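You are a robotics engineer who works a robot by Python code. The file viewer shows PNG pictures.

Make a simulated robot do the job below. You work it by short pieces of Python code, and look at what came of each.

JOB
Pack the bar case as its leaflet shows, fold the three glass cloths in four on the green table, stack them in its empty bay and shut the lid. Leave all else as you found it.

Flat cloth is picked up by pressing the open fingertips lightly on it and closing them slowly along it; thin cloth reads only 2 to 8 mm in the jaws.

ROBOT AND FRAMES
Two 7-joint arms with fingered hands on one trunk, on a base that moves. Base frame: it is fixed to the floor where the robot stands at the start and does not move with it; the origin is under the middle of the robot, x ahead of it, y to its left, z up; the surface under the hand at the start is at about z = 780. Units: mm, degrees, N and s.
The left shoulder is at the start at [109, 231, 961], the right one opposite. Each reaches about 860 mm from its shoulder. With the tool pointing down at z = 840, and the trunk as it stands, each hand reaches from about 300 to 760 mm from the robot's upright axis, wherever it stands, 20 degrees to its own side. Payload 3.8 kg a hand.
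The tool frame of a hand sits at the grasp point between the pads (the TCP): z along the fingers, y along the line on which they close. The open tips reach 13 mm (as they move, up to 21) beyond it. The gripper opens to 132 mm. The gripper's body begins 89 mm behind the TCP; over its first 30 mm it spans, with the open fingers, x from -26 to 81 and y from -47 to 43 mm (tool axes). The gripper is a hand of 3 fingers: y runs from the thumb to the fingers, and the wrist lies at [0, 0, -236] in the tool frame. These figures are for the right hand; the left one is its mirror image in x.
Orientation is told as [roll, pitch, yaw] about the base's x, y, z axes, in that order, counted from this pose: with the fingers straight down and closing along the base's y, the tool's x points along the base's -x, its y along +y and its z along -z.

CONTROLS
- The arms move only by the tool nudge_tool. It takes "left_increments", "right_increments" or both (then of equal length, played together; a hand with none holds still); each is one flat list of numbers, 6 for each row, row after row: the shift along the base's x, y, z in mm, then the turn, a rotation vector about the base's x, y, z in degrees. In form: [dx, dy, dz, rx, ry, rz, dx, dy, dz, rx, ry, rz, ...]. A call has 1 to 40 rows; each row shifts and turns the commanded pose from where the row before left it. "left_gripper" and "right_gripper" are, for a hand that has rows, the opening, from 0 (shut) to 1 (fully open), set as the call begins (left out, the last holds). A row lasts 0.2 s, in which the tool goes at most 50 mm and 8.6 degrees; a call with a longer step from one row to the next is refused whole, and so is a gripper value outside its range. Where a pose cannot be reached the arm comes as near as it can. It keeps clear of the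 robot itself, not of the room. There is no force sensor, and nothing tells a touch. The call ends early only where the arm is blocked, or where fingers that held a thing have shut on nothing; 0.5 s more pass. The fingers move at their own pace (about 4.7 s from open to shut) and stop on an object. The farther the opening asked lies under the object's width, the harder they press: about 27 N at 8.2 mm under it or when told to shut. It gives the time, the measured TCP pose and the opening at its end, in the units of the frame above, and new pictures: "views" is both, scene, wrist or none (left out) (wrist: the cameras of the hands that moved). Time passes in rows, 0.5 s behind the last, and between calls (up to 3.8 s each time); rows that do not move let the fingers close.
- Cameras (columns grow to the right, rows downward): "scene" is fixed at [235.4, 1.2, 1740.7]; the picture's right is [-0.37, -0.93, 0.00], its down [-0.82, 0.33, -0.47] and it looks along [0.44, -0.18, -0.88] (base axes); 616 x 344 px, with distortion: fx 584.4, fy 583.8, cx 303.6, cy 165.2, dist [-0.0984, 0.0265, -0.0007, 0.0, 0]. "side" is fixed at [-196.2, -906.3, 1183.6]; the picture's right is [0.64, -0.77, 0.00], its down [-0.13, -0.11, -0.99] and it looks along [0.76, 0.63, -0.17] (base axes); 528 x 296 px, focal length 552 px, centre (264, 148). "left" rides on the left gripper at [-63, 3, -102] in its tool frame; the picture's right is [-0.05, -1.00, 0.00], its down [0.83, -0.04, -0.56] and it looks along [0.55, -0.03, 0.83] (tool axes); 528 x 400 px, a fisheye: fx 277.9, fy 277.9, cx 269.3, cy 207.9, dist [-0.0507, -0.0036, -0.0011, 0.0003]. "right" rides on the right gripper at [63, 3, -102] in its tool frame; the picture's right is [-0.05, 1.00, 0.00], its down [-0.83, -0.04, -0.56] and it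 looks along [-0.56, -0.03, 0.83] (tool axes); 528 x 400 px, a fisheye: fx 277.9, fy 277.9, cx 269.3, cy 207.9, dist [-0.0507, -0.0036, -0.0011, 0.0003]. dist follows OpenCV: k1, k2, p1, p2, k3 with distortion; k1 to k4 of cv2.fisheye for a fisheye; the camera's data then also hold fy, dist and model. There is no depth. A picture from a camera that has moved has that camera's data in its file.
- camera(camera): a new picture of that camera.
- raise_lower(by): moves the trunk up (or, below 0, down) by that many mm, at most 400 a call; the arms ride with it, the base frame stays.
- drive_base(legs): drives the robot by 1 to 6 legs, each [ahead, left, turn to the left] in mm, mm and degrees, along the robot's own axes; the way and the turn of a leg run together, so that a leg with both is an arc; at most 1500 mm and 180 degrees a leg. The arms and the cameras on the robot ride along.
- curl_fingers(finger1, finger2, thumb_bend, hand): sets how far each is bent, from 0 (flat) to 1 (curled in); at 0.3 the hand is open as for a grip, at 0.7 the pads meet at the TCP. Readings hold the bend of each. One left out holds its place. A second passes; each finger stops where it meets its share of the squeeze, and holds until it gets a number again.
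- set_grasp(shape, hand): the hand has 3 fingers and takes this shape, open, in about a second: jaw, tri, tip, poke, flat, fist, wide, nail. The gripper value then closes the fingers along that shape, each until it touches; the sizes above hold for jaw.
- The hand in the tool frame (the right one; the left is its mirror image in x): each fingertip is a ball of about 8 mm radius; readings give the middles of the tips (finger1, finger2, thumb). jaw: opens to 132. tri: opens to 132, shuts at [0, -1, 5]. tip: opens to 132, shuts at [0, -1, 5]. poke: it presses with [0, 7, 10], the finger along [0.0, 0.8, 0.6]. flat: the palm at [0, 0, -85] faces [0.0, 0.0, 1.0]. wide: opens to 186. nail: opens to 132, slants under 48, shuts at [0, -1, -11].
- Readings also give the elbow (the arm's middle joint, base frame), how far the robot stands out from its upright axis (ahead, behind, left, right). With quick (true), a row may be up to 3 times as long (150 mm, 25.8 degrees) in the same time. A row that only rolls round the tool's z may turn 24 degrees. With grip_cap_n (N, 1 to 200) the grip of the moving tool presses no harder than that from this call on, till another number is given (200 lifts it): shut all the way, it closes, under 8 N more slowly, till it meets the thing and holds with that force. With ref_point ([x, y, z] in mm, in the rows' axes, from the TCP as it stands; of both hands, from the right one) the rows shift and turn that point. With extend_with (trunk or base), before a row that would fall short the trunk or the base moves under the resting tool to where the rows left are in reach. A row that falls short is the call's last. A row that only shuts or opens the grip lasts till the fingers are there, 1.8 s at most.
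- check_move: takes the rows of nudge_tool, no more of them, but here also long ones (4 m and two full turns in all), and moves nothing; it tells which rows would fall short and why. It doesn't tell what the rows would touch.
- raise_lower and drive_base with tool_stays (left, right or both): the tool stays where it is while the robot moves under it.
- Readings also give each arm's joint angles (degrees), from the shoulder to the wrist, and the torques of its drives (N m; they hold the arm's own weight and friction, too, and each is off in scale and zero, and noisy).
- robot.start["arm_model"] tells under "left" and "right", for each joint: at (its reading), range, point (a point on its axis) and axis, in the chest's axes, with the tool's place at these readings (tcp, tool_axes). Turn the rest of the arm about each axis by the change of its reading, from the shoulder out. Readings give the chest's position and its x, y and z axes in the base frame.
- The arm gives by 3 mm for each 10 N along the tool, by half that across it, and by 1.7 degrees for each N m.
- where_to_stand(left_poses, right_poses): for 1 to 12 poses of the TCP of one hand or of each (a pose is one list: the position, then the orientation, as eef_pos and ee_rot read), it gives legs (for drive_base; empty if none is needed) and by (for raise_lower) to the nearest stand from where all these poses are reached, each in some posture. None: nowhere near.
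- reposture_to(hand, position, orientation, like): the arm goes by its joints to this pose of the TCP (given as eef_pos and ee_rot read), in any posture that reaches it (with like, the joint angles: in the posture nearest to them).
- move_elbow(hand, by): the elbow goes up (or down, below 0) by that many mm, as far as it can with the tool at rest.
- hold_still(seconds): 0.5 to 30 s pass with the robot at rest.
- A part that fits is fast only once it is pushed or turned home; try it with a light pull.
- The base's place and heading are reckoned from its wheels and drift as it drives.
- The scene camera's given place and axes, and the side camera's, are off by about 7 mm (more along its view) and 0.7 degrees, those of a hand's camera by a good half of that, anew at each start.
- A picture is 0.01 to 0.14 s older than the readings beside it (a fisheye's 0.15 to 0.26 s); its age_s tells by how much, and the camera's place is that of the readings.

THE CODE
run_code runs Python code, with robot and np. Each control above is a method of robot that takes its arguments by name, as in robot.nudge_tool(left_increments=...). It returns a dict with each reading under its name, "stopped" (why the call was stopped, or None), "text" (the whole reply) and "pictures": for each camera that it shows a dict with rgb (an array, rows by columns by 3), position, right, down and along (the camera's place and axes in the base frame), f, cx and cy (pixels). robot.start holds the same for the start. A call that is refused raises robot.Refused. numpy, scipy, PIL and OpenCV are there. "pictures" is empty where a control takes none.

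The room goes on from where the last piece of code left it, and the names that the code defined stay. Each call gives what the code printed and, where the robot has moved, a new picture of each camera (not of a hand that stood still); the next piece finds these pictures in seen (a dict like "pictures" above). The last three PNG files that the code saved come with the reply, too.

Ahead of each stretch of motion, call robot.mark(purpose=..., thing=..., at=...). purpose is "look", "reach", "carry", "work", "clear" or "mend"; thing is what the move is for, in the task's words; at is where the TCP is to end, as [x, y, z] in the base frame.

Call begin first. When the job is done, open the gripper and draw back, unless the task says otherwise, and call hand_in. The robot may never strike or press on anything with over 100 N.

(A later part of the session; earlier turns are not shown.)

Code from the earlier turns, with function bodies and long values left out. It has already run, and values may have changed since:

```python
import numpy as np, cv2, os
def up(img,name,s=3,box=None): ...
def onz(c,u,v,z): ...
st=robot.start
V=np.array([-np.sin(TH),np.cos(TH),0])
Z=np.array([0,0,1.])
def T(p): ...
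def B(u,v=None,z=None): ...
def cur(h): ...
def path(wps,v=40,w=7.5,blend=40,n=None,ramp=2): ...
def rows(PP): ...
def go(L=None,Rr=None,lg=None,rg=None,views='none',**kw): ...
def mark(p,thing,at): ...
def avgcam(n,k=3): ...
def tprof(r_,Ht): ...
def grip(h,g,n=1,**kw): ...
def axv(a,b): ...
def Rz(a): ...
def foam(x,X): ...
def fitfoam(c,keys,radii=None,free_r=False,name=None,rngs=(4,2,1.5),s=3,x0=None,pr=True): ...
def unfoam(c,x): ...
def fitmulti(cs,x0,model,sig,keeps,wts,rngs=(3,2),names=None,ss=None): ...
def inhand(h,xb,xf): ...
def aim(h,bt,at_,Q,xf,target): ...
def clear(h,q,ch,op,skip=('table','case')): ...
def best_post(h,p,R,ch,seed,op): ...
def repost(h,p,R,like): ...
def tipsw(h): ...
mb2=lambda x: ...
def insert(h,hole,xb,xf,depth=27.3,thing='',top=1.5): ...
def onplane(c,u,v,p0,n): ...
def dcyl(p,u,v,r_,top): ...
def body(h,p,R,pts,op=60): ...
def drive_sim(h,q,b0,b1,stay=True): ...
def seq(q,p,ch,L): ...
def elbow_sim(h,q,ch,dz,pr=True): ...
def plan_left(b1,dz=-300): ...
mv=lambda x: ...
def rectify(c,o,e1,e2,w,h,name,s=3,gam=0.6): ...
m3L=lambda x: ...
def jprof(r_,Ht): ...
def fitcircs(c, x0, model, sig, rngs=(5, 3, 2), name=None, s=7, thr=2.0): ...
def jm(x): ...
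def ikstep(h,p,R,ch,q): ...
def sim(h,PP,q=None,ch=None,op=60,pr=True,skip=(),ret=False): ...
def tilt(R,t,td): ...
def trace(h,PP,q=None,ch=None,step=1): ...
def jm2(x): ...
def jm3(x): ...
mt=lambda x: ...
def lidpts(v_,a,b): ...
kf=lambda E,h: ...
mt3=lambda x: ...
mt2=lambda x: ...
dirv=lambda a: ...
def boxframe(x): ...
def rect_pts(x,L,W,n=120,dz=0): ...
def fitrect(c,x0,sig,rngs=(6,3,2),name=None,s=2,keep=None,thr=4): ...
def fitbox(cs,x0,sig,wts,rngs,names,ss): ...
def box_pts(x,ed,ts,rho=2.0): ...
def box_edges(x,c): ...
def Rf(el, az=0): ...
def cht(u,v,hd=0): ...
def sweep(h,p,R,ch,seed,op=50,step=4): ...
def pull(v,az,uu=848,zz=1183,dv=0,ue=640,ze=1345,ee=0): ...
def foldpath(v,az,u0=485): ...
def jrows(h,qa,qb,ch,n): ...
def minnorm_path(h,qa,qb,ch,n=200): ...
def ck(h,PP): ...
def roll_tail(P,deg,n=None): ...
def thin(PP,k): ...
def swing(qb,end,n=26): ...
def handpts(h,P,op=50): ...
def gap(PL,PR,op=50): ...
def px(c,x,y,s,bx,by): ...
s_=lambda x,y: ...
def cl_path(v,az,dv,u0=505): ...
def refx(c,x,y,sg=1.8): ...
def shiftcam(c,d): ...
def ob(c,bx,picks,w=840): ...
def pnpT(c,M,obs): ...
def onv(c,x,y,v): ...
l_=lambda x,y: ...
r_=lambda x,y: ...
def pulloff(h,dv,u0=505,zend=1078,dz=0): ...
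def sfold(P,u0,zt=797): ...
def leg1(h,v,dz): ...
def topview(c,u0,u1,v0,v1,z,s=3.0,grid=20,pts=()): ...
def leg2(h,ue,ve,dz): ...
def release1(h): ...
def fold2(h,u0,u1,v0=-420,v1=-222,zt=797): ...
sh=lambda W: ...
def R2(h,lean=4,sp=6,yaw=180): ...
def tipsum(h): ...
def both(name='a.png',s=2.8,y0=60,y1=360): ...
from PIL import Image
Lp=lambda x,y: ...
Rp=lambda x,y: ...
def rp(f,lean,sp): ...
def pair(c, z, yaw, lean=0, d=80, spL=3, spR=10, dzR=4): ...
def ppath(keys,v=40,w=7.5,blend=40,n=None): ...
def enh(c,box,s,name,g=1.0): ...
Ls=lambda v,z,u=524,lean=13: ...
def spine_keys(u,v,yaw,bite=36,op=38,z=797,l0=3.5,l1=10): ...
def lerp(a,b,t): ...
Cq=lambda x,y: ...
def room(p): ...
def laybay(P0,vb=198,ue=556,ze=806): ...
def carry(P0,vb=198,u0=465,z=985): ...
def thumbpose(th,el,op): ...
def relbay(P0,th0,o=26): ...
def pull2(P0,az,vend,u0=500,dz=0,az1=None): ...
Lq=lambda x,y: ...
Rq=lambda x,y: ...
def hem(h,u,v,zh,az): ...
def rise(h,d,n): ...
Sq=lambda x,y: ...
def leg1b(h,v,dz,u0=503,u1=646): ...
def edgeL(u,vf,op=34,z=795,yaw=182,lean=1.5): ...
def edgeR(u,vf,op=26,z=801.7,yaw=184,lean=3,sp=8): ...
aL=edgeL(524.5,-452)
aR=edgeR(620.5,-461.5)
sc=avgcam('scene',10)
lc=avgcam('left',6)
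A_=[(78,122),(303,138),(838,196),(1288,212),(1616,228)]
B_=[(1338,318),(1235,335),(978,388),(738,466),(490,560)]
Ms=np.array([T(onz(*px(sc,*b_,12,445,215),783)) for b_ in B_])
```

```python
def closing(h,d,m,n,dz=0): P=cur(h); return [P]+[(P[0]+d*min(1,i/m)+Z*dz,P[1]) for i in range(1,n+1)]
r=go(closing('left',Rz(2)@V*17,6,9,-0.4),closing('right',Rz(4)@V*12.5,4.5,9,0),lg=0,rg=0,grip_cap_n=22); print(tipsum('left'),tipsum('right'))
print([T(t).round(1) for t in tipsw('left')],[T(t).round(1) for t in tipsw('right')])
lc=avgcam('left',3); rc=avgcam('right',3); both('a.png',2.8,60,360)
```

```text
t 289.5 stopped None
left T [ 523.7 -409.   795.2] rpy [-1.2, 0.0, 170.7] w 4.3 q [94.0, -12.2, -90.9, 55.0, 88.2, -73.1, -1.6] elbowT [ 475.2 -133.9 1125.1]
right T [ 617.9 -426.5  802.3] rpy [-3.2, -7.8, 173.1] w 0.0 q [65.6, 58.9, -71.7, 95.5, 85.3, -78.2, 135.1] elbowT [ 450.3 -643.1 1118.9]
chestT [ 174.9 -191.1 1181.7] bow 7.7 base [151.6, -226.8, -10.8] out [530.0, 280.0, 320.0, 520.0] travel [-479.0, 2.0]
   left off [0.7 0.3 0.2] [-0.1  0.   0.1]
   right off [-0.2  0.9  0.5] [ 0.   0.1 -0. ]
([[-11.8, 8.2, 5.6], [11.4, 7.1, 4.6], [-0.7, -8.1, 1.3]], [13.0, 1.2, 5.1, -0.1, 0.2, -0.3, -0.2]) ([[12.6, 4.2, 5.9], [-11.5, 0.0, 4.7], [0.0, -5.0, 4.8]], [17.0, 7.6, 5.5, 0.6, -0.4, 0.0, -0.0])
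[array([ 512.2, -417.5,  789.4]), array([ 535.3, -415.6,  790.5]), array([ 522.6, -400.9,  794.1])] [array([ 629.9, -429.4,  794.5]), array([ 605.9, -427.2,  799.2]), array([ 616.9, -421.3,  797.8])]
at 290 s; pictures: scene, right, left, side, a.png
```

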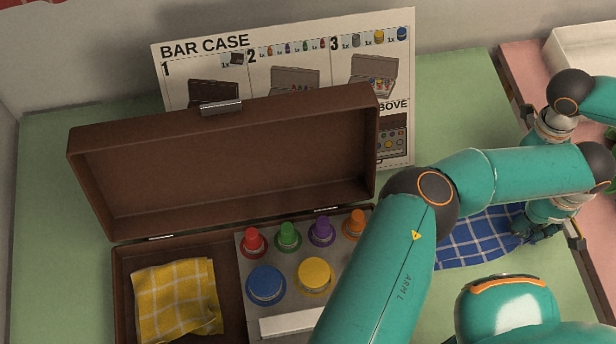

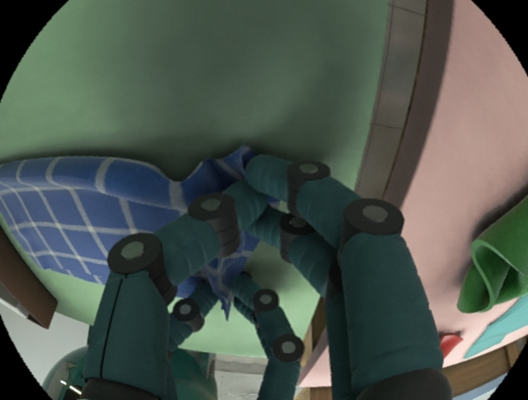

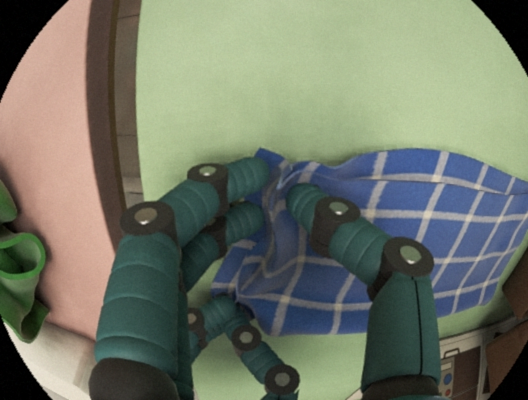

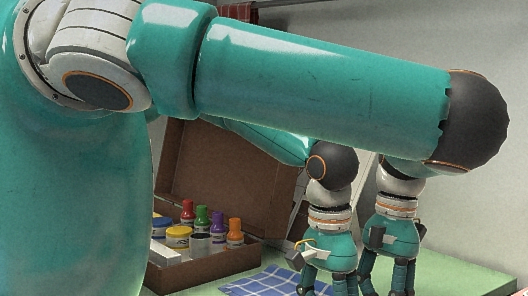

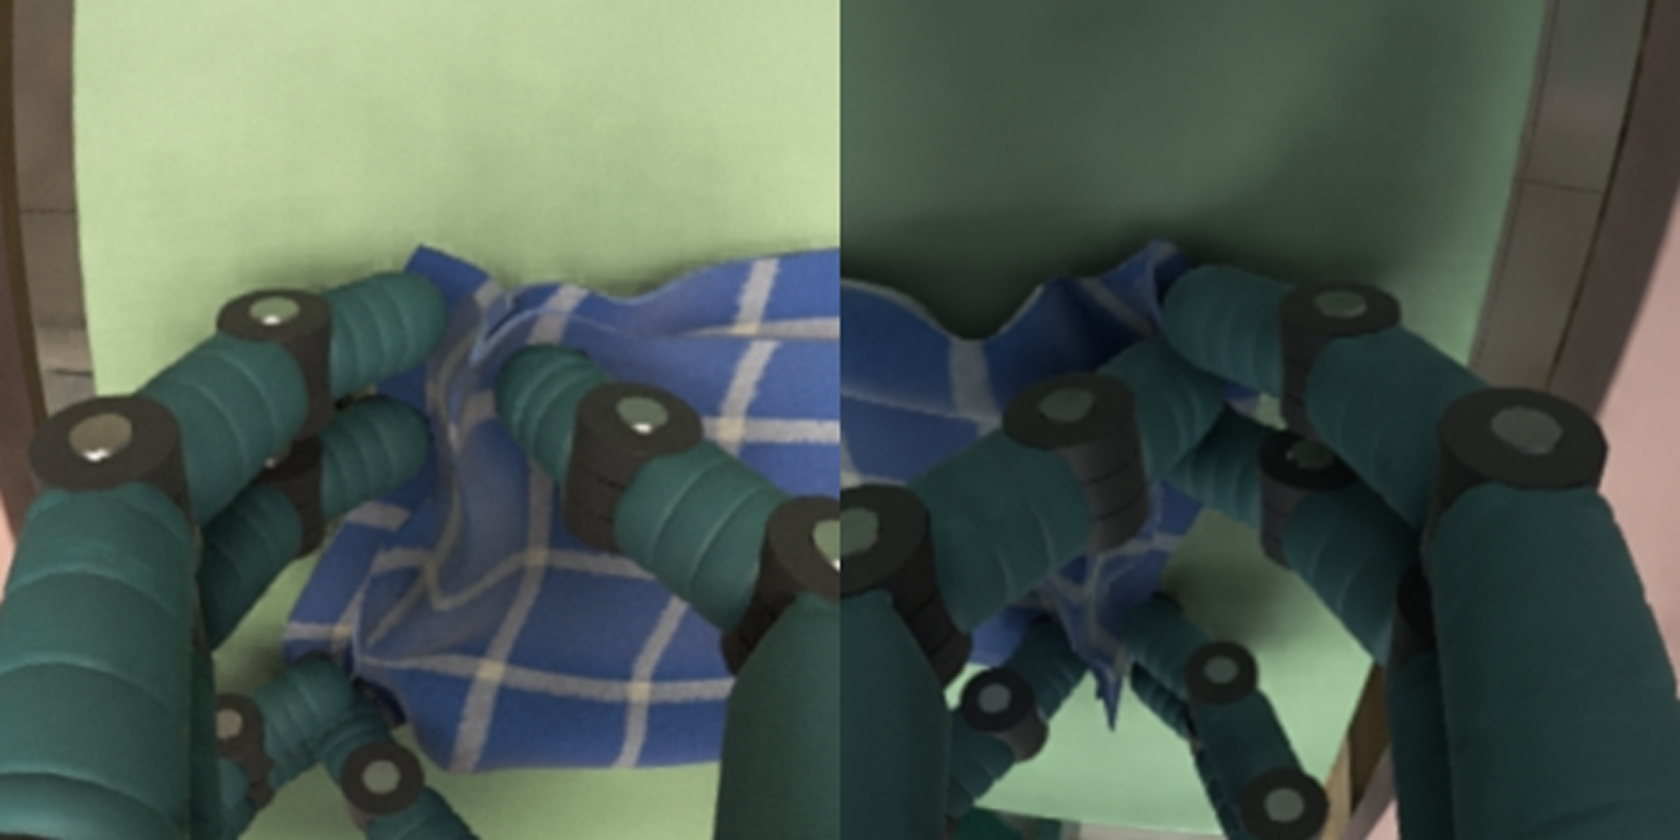

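```python
mark('work','blue glass cloth',B(522,-244,822))
pl,Rl=cur('left'); p,R=cur('right')
PL=path([(pl,Rl),(pl+Z*15,Rl),(pl+Z*42+V*10,Rz(2)@R2('left',4,0,180))],n=5,blend=10); PR=path([(p,R),(p+Z*15,R),(p+Z*42+V*14,Rz(4)@R2('right',5,8,180))],n=5,blend=10)
r=go(PL,PR); print(tipsum('left'),tipsum('right'))
lc=avgcam('left',3); rc=avgcam('right',3); both('a.png',2.8,60,360); sd=avgcam('side',4); up(sd['rgb'],'c.png',7,(200,230,400,296))
```

```text
t 291.0 stopped None
left T [ 523.5 -399.1  836.5] rpy [-4.0, 0.2, 170.1] w 4.6 q [98.2, -9.7, -87.8, 59.4, 90.0, -78.9, -0.2] elbowT [ 484.6 -130.  1149.9]
right T [ 617.8 -413.1  844.3] rpy [-4.8, -8.1, 173.0] w 0.0 q [68.3, 60.4, -68.9, 98.5, 89.2, -81.6, 137.2] elbowT [ 452.7 -644.7 1136. ]
chestT [ 175.1 -191.2 1181.7] bow 7.7 base [151.6, -226.8, -10.8] out [530.0, 280.0, 320.0, 520.0] travel [-479.0, 2.0]
   left off [-0.2 -0.1 -0.7] [-0.  -0.2 -0.4]
   right off [-0.2 -0.7  0. ] [-0.2  0.2 -0.2]
([[-11.8, 8.2, 5.6], [12.3, 6.7, 4.2], [-0.7, -8.1, 1.3]], [14.5, 2.6, 6.7, -0.2, 0.4, -0.3, -0.2]) ([[12.1, 2.4, 6.4], [-12.0, -2.5, 3.6], [-0.4, -4.1, 3.9]], [17.8, 6.8, 6.5, -0.1, -0.4, 0.1, -0.0])
at 291 s; pictures: scene, right, left, side, a.png, c.png
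```

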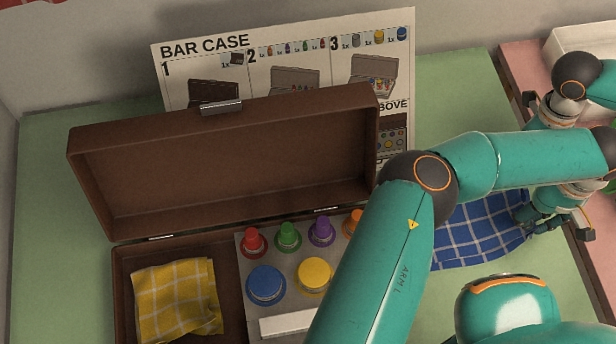

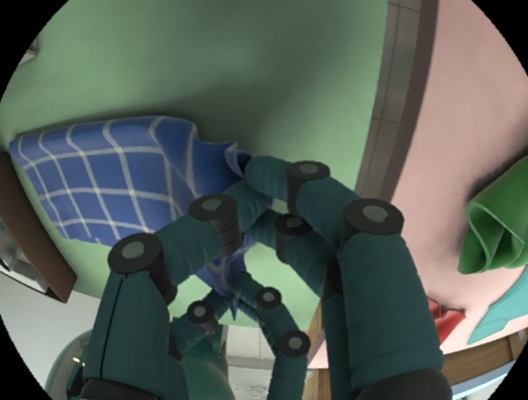

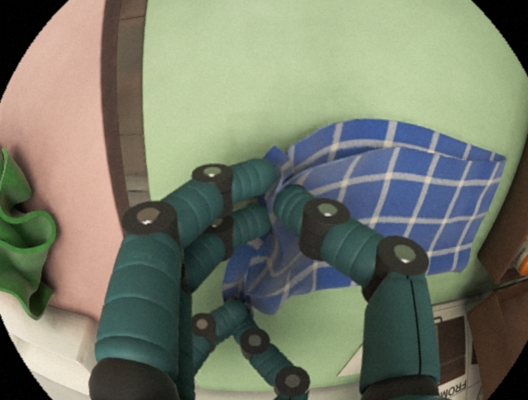

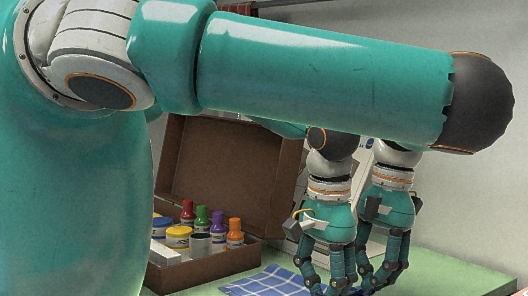

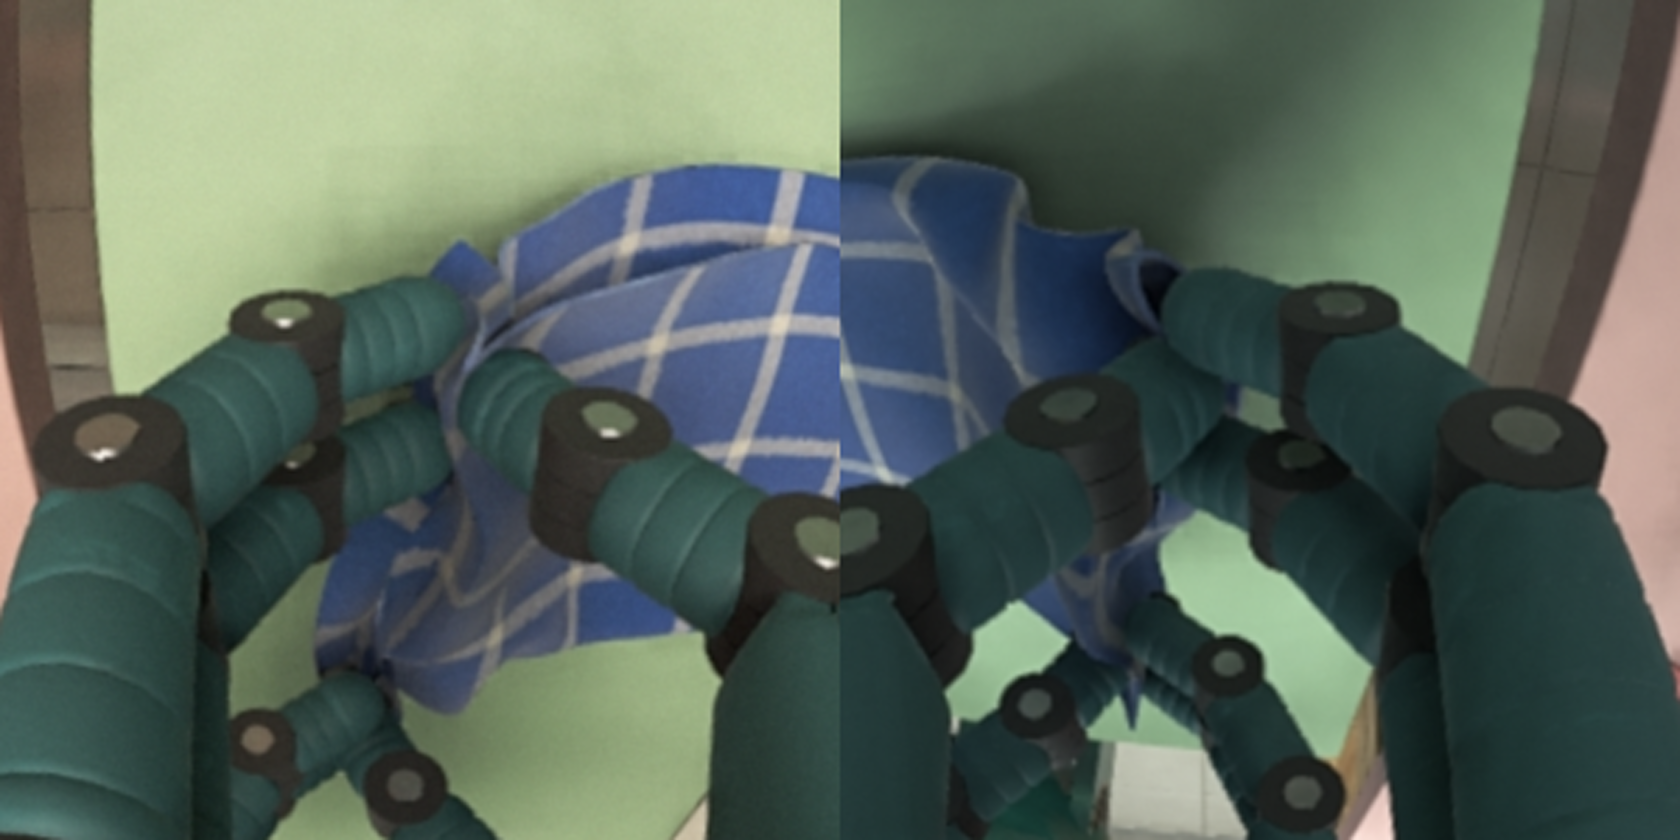

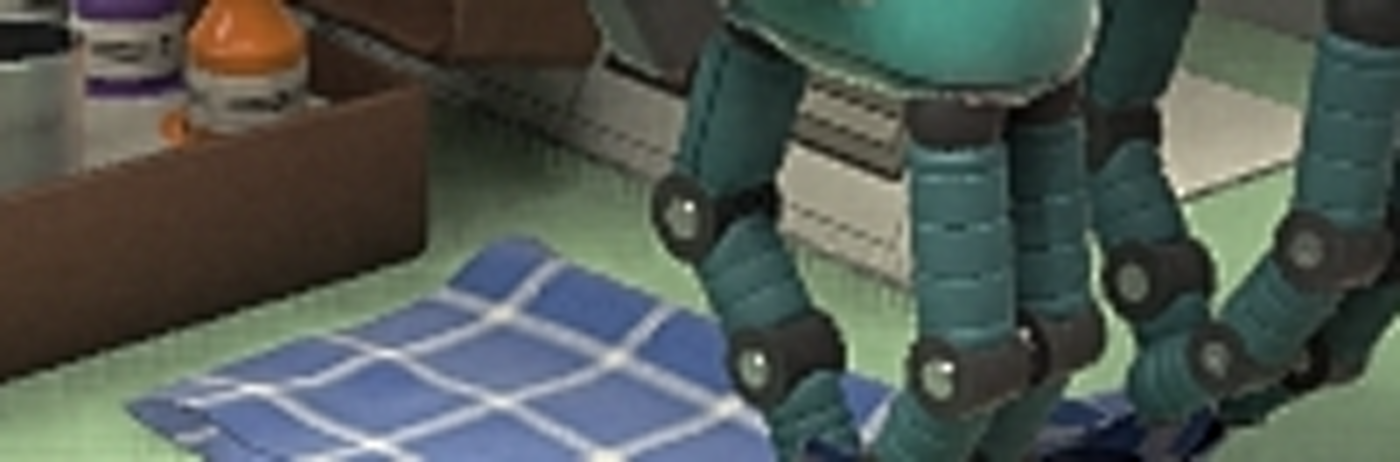

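```python
RL=lambda lean,yaw=182: Rz(yaw-180)@R2('left',lean,0,180)
RR=lambda lean,yaw=184,sp=8: Rz(yaw-180)@R2('right',lean,sp,180)
WL=[cur('left'),(B(521,-360,862),RL(4)),(B(519,-315,868),RL(4)),(B(517,-272,852),RL(5)),(B(516,-246,824),RL(6))]
WR=[cur('right'),(B(615,-365,876),RR(4)),(B(612,-312,884),RR(4)),(B(610,-258,862),RR(5)),(B(609,-226,828),RR(6))]
n=len(path(WR,v=19,blend=25))-1; PL=path(WL,n=n,blend=25); PR=path(WR,n=n,blend=25); print(n,gap(PL,PR,5)); sim('left',PL,op=5); sim('right',PR,op=5)
t=robot.check_move(left_increments=rows(PL),right_increments=rows(PR))['text']; print(t[:300])
if t.startswith('every'):
    r=go(PL,PR); print(tipsum('left'),tipsum('right'))
    lc=avgcam('left',3); rc=avgcam('right',3); both('a.png',2.8,60,360); sd=avgcam('side',4); up(sd['rgb'],'c.png',8,(200,230,360,296))
    Image.fromarray(np.hstack([np.array(topview(lc,460,660,-360,-150,787,3.5)),np.array(topview(rc,460,660,-360,-150,791,3.5))])).save('b.png')
```

```text
14 [23 23 21 20 18 17 16 16 17 18 19 20 20 20 20]
left 14 rows err 0.0 q [ 94.  16. -93.  96.  84. -76.  12.] elb [ 536.    9. 1163.] margin [ 71.  14.  54.  48.  74.  35. 160.] dq 5 {'table': (28, 'fing', 14)}
right 14 rows err 0.0 q [ 75.  35. -72.  90.  84. -82. 154.] elb [ 516. -516. 1100.] margin [94. 58. 75. 44. 74. 29. 17.] dq 3 {'table': (31, 'fing', 14), 'lid': (24, 'fing', 14)}
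every row is in reach
left fingertips at the last pose, as now bent (base frame): [[444.0, -350.0, 818.0], [467.0, -353.0, 819.0], [458.0, -336.0, 823.0]]
right fingertips at the last pose, as now bent (base frame): [[563.0, -347.0, 820.0], [540.0, -340.0, 825.0], [552.0, -339.0, 824.0]]
t 294.3 stopped None
left T [ 515.9 -246.7  824.1] rpy [-6.3, -0.2, 170.6] w 4.6 q [94.2, 16.1, -93.8, 95.9, 85.2, -76.0, 11.3] elbowT [ 535.3    6.9 1165. ]
right T [ 609.4 -226.4  827.5] rpy [-6.3, -8.1, 173.5] w 0.0 q [75.4, 34.8, -73.2, 89.7, 84.9, -80.9, 154.1] elbowT [ 517.3 -516.3 1104.1]
chestT [ 174.9 -191.4 1181.9] bow 7.6 base [151.6, -226.9, -10.8] out [520.0, 280.0, 310.0, 390.0] travel [-479.0, 2.0]
   left off [-0.1 -0.7  0.1] [0.3 0.1 0.1]
   right off [ 0.4 -0.4 -0.5] [0.3 0.1 0.1]
([[-11.8, 7.2, 4.9], [12.3, 6.7, 4.2], [-0.7, -8.1, 1.3]], [15.0, 2.2, 7.0, 0.2, 0.2, -0.1, -0.2]) ([[11.7, 1.8, 4.0], [-12.5, -3.4, 3.4], [0.2, -2.3, 3.2]], [19.1, 4.9, 6.2, 1.9, -0.2, 0.2, 0.1])
at 295 s; pictures: scene, right, left, side, a.png, c.png, b.png
```

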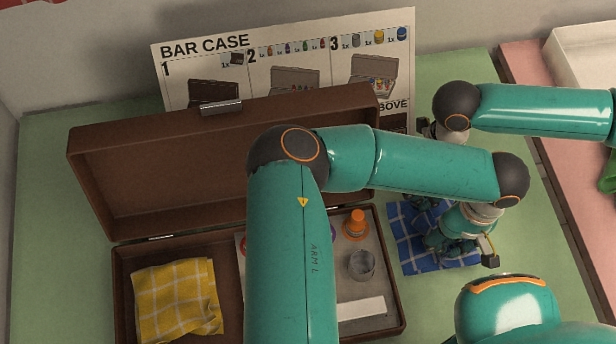

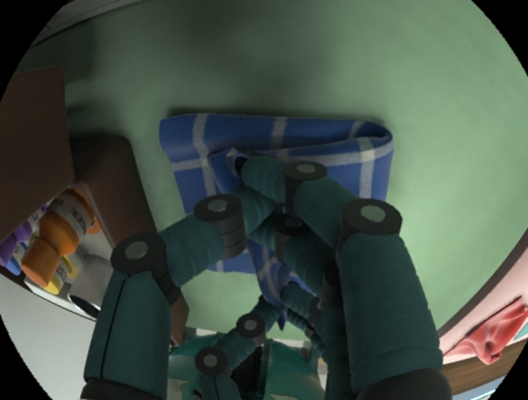

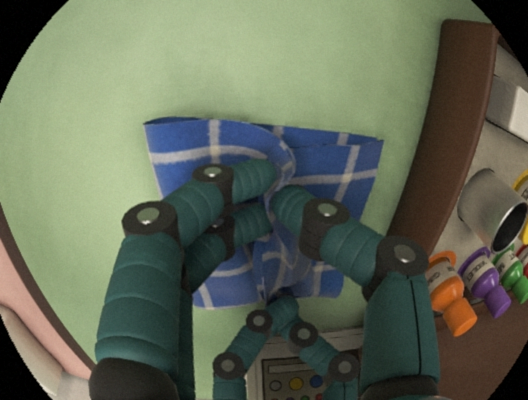

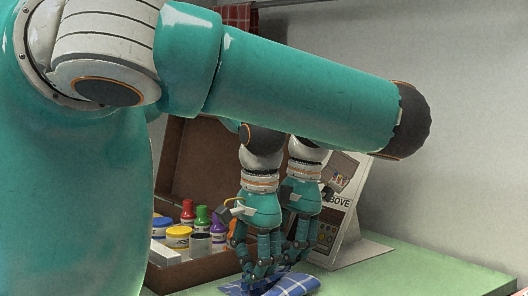

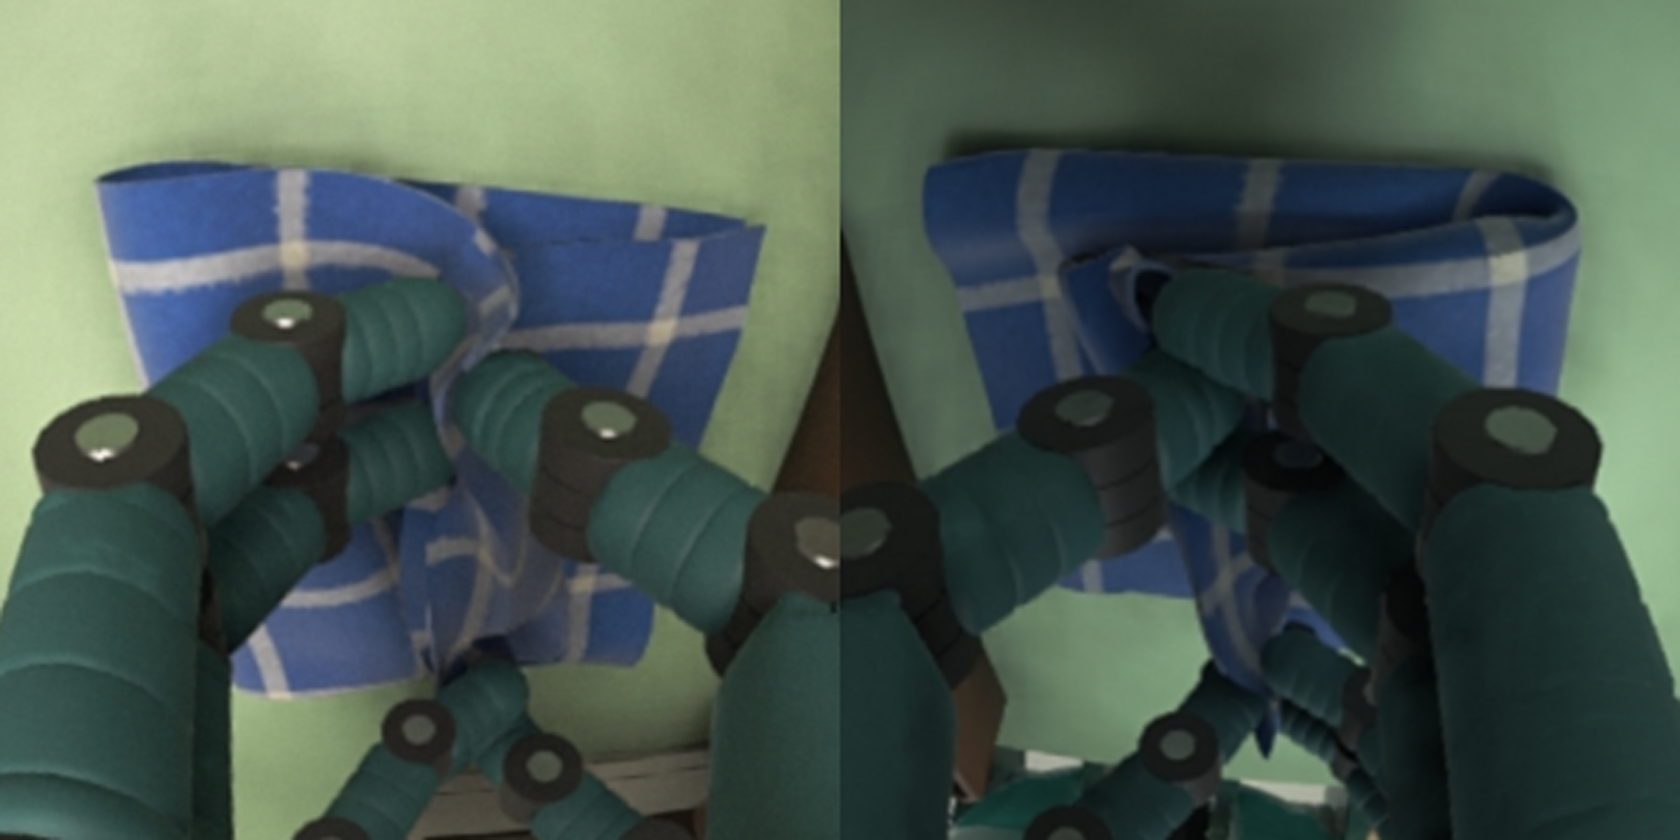

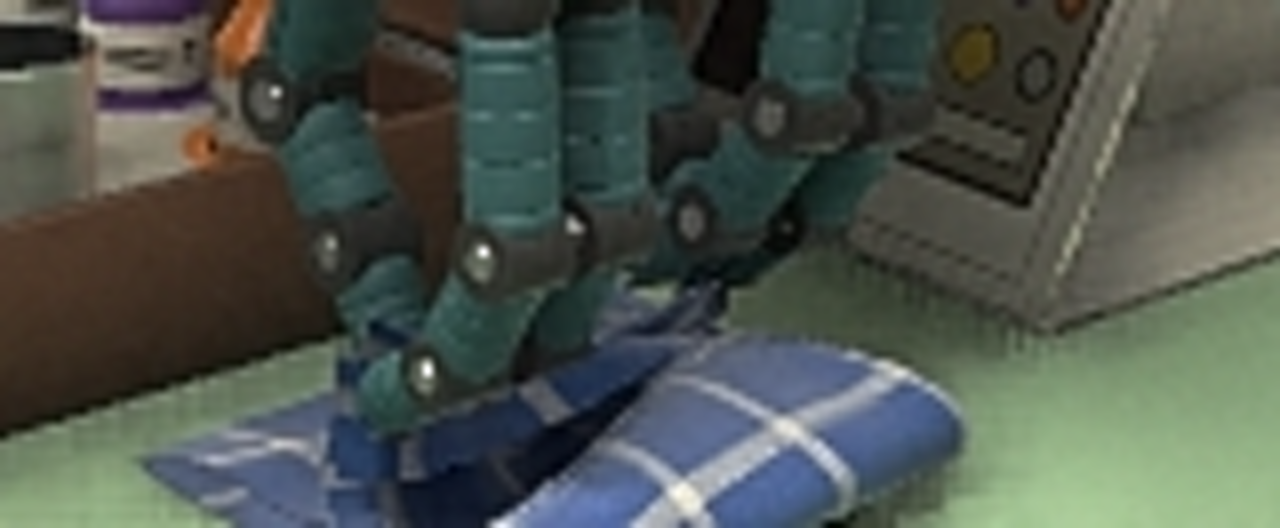

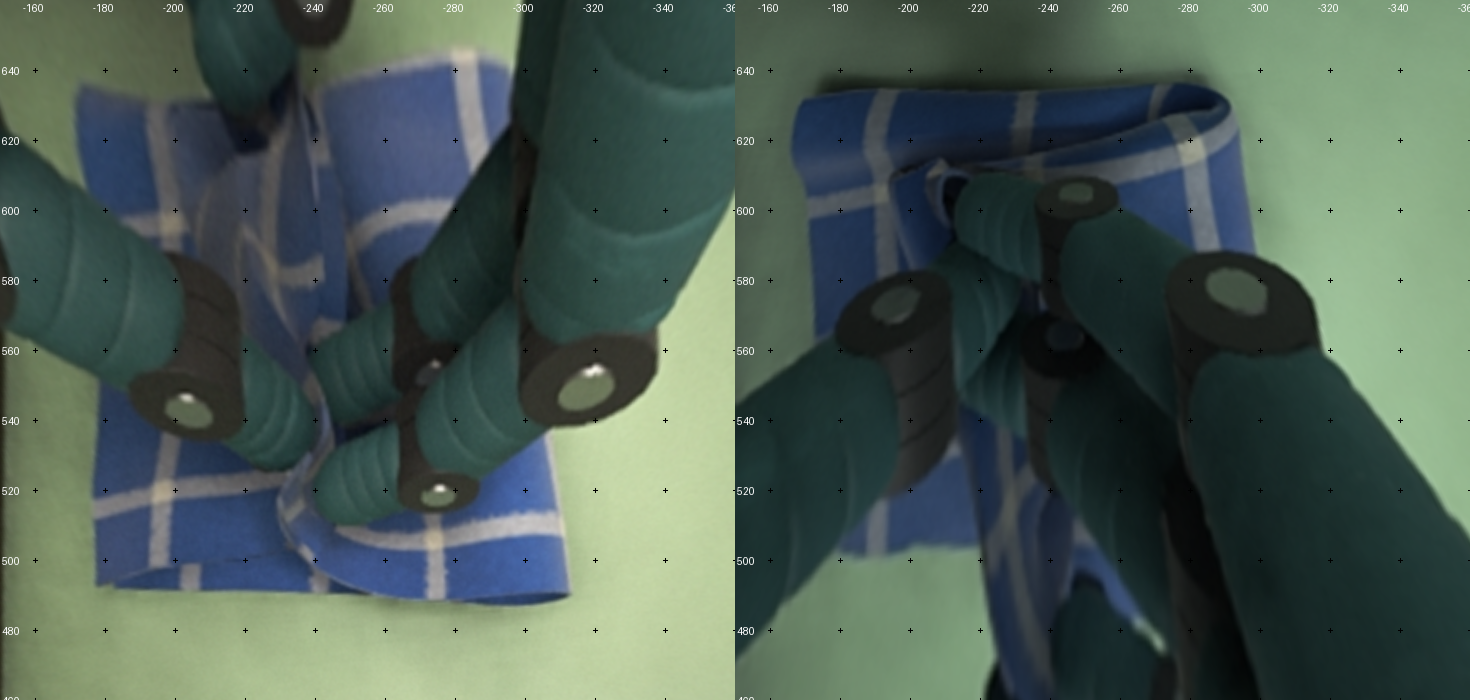

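```python
PL=path([cur('left'),(B(516,-236,814),RL(10))],n=3); PR=path([cur('right'),(B(612,-212,820),RR(10))],n=3); print(gap(PL,PR,5))
r=go(PL,PR)
pl,Rl=cur('left'); p,R=cur('right')
PL=path([(pl,Rl),(pl-V*9+Z*4,RL(26))],n=6); PR=path([(p,R),(p-V*8+Z*5,RR(26))],n=6); print(gap(PL,PR,30)); sim('left',PL,op=30); sim('right',PR,op=30)
mark('clear','blue glass cloth',B(516,-215,870))
r=go(PL,PR,lg=0.25,rg=0.22)
print([T(t).round(1) for t in tipsw('left')],[T(t).round(1) for t in tipsw('right')])
lc=avgcam('left',3); rc=avgcam('right',3); both('a.png',2.8,60,360); sd=avgcam('side',4); up(sd['rgb'],'c.png',8,(200,230,360,296))
```

```text
[21 22 24 25]
t 299.7 stopped None
left T [ 516.1 -235.4  814.5] rpy [-9.6, 0.1, 170.5] w 4.3 q [94.0, 14.9, -95.4, 94.6, 85.3, -77.7, 11.2] elbowT [ 534.6    0.6 1161. ]
right T [ 611.8 -211.8  819.9] rpy [-10.1, -7.8, 173.6] w 0.0 q [73.7, 34.0, -72.1, 88.4, 84.8, -77.9, 152.6] elbowT [ 514.1 -514.9 1093. ]
chestT [ 174.9 -191.3 1181.9] bow 7.6 base [151.6, -226.8, -10.8] out [520.0, 280.0, 310.0, 390.0] travel [-479.0, 2.0]
   left off [0.1 0.6 0.5] [-0.4 -0.  -0. ]
   right off [-0.2  0.2 -0.1] [-0.  -0.1 -0.3]
[24 25 25 25 26 26 26]
left 6 rows err 0.0 q [ 97.   1. -98.  76.  93. -91.   6.] elb [ 513.  -76. 1155.] margin [ 73.  24.  49.  51.  71.  24. 161.] dq 5 {'table': (14, 'fing', 5)}
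right 6 rows err 0.0 q [ 65.  41. -65.  92.  91. -69. 140.] elb [ 486. -566. 1071.] margin [97. 58. 75. 52. 73. 38. 20.] dq 3 {'table': (19, 'fing', 2), 'case': (24, 'fing', 1), 'lid': (16, 'fing', 1)}
t 301.1 stopped None
left T [ 515.7 -244.9  818.3] rpy [-26.4, -0.3, 170.6] w 34.6 q [97.4, 0.5, -98.2, 75.7, 93.9, -91.2, 5.9] elbowT [ 513.   -78.3 1154.9]
right T [ 612.5 -220.3  824.7] rpy [-26.2, -7.1, 175.9] w 30.4 q [64.9, 41.3, -64.6, 91.7, 90.9, -68.7, 140.5] elbowT [ 485.7 -566.5 1070.1]
chestT [ 175.2 -191.5 1181.6] bow 7.7 base [151.6, -226.8, -10.8] out [530.0, 280.0, 320.0, 450.0] travel [-479.0, 2.0]
   left off [-0.4 -0.5 -0.2] [0.4 0.2 0.1]
   right off [ 0.7 -0.5 -0.2] [-0.  -0.1 -0.1]
[array([ 504.5, -265.5,  803.1]), array([ 528.2, -263.9,  802.8]), array([ 514.8, -219.3,  826.5])] [array([ 624.1, -237.4,  808.4]), array([ 601.3, -239.9,  811.7]), array([ 610.1, -197.3,  831.1])]
at 301 s; pictures: scene, right, left, side, a.png, c.png
```

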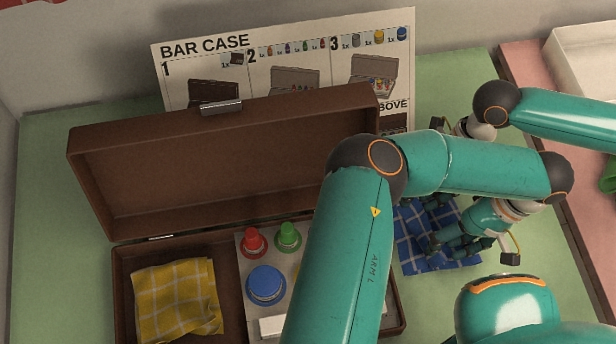

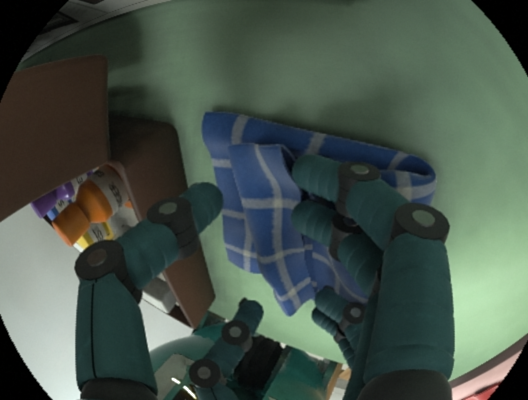

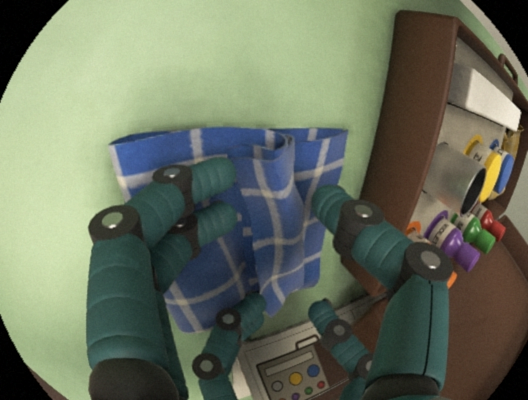

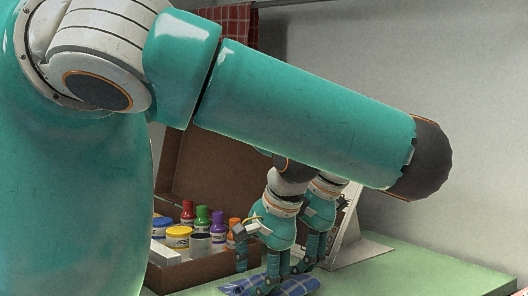

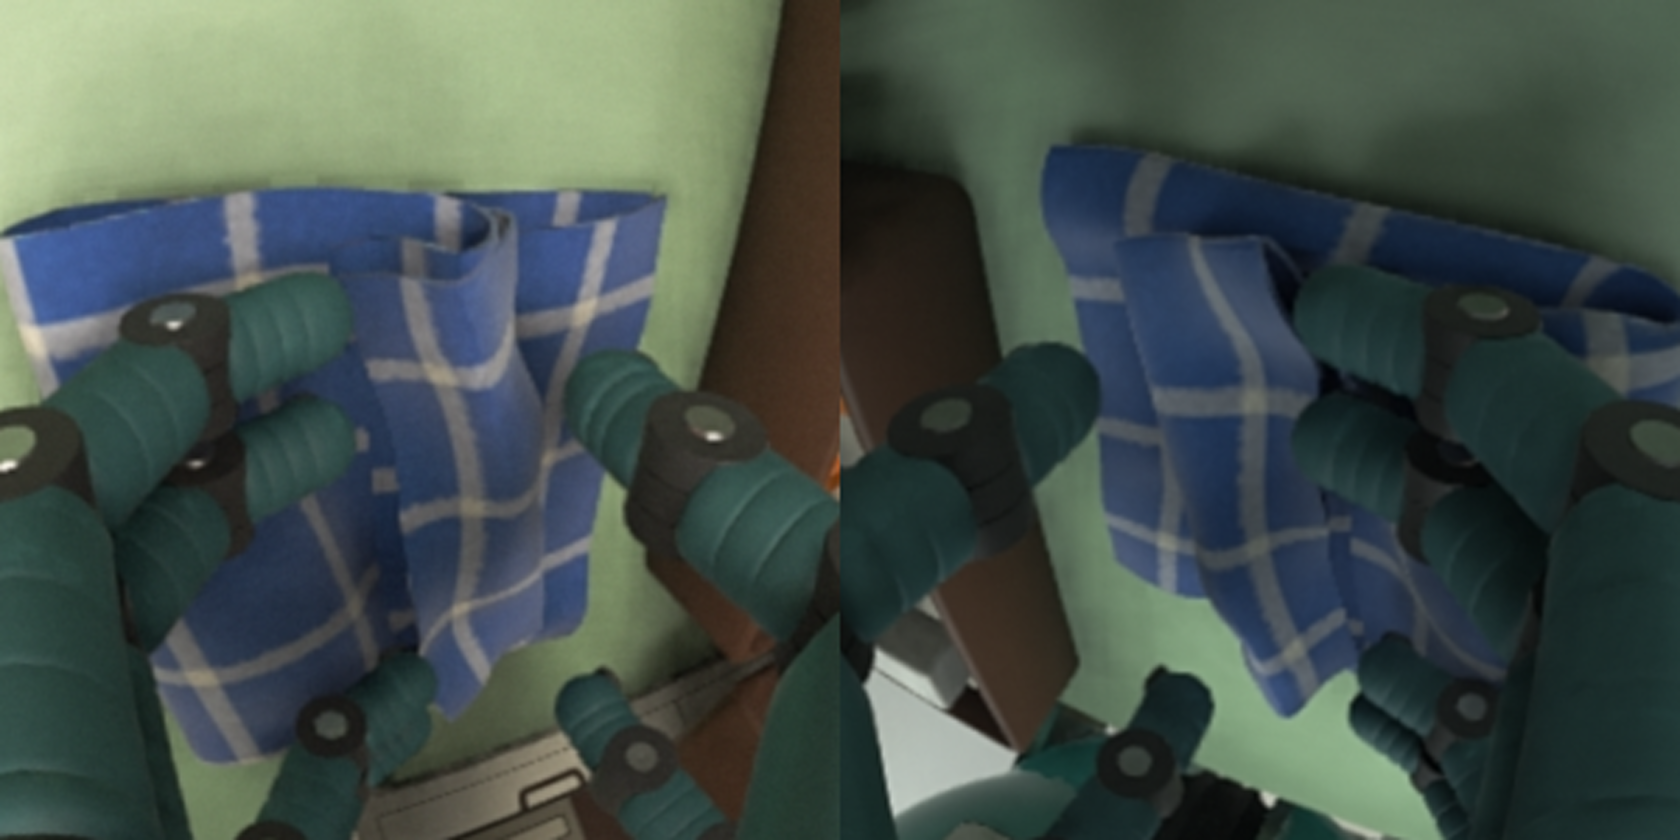

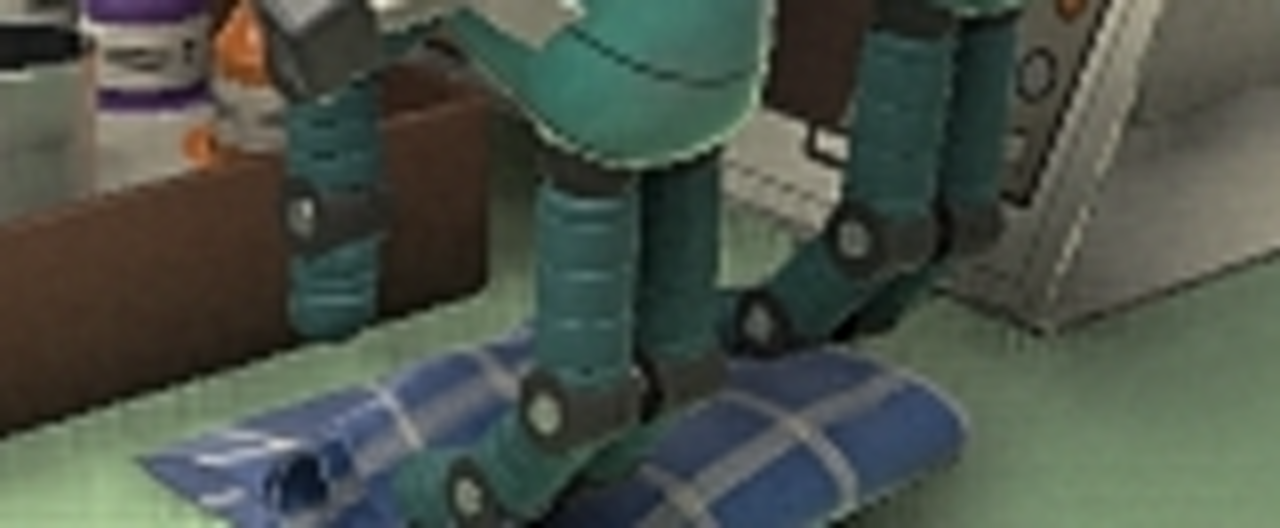

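```python
def fpose(h,u,v,z,R): tm=np.mean(st[h+'_fingertips'][:2],0); return (B(u,v,z)-R@tm,R)
fl=T(np.mean(tipsw('left')[:2],0)); fr=T(np.mean(tipsw('right')[:2],0)); print(fl,fr)
kl=[(-266,799,27),(-258,797.5,28),(-248,797.5,30),(-238,798,32),(-229,800,34),(-221,804,35),(-214,811,35),(-208,820,35),(-204,831,35),(-203,845,34),(-205,860,32)]
kr=[(-240,808,27),(-237,806.5,28),(-231,806,30),(-224,806,32),(-217,807,34),(-211,810,35),(-205,816,35),(-200,824,35),(-197,835,35),(-197,849,34),(-200,864,32)]
PL=[cur('left')]+[fpose('left',517,v,z,RL(l)) for v,z,l in kl]; PR=[cur('right')]+[fpose('right',613,v,z,RR(l)) for v,z,l in kr]
print(gap(PL,PR,33)); sim('left',PL,op=35); sim('right',PR,op=30)
print(robot.check_move(left_increments=rows(PL),right_increments=rows(PR))['text'][:300])
```

```text
[ 516.4 -264.7  802.9] [ 612.7 -238.7  810.1]
[27 27 25 24 23 23 23 22 22 22 22 22]
left 11 rows err 0.0 q [ 106.   10. -100.   89.  101.  -94.    9.] elb [ 527.  -46. 1214.] margin [ 64.  23.  44.  55.  63.  20. 163.] dq 3 {'table': (7, 'fing', 2), 'case': (16, 'fing', 8), 'jigger': (37, 'fing', 9)}
right 11 rows err 0.0 q [ 68.  40. -61.  94.  95. -69. 142.] elb [ 495. -558. 1082.] margin [102.  62.  83.  50.  69.  46.  30.] dq 3 {'table': (15, 'fing', 4), 'case': (13, 'fing', 7), 'lid': (11, 'fing', 8), 'leaf': (35, 'cam', 5), 'bo': (37, 'fing', 10)}
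every row is in reach
left fingertips at the last pose, as now bent (base frame): [[454.0, -302.0, 859.0], [478.0, -305.0, 860.0], [473.0, -262.0, 887.0]]
right fingertips at the last pose, as now bent (base frame): [[573.0, -319.0, 863.0], [549.0, -317.0, 866.0], [566.0, -279.0, 890.0]]
at 301 s; pictures: scene, side
```

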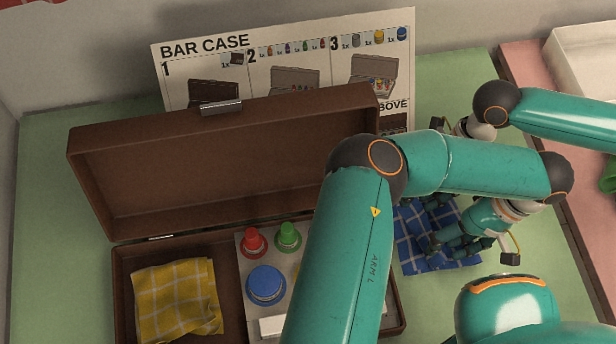

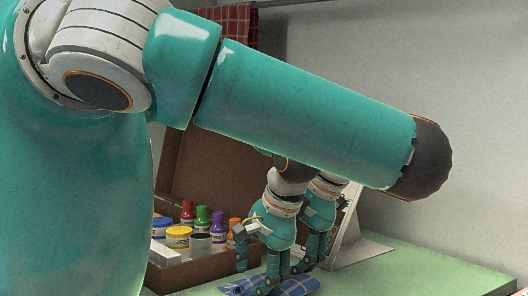

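```python
mark('work','blue glass cloth',PL[-1][0])
r=go(PL[:6],PR[:6])
print([T(t).round(1) for t in tipsw('left')],[T(t).round(1) for t in tipsw('right')])
lc=avgcam('left',3); rc=avgcam('right',3); both('a.png',2.8,60,360); sd=avgcam('side',4); up(sd['rgb'],'c.png',8,(200,230,360,296))
```

```text
t 302.5 stopped None
left T [ 516.2 -210.8  817.6] rpy [-33.7, 0.1, 170.2] w 34.6 q [97.1, 0.6, -101.0, 76.1, 94.4, -95.8, 5.9] elbowT [ 512.4  -76.4 1152. ]
right T [ 612.8 -200.1  824.4] rpy [-34.1, -6.7, 177.3] w 30.4 q [61.4, 40.0, -61.5, 89.6, 94.4, -65.1, 134.1] elbowT [ 477.3 -565.5 1052. ]
chestT [ 175.3 -191.3 1181.7] bow 7.7 base [151.6, -226.8, -10.8] out [530.0, 280.0, 320.0, 450.0] travel [-479.0, 2.0]
   left off [-0.1  0.6 -0.3] [-0.3 -0.  -0.3]
   right off [-0.1  0.7  0.4] [-0.2  0.1  0.3]
[array([ 505. , -229.3,  799.9]), array([ 528.6, -227.8,  799.8]), array([ 515.5, -186.5,  829. ])] [array([ 624.3, -214.8,  805.8]), array([ 601.6, -217.9,  809. ]), array([ 610.3, -178.3,  833.9])]
at 303 s; pictures: scene, right, left, side, a.png, c.png
```

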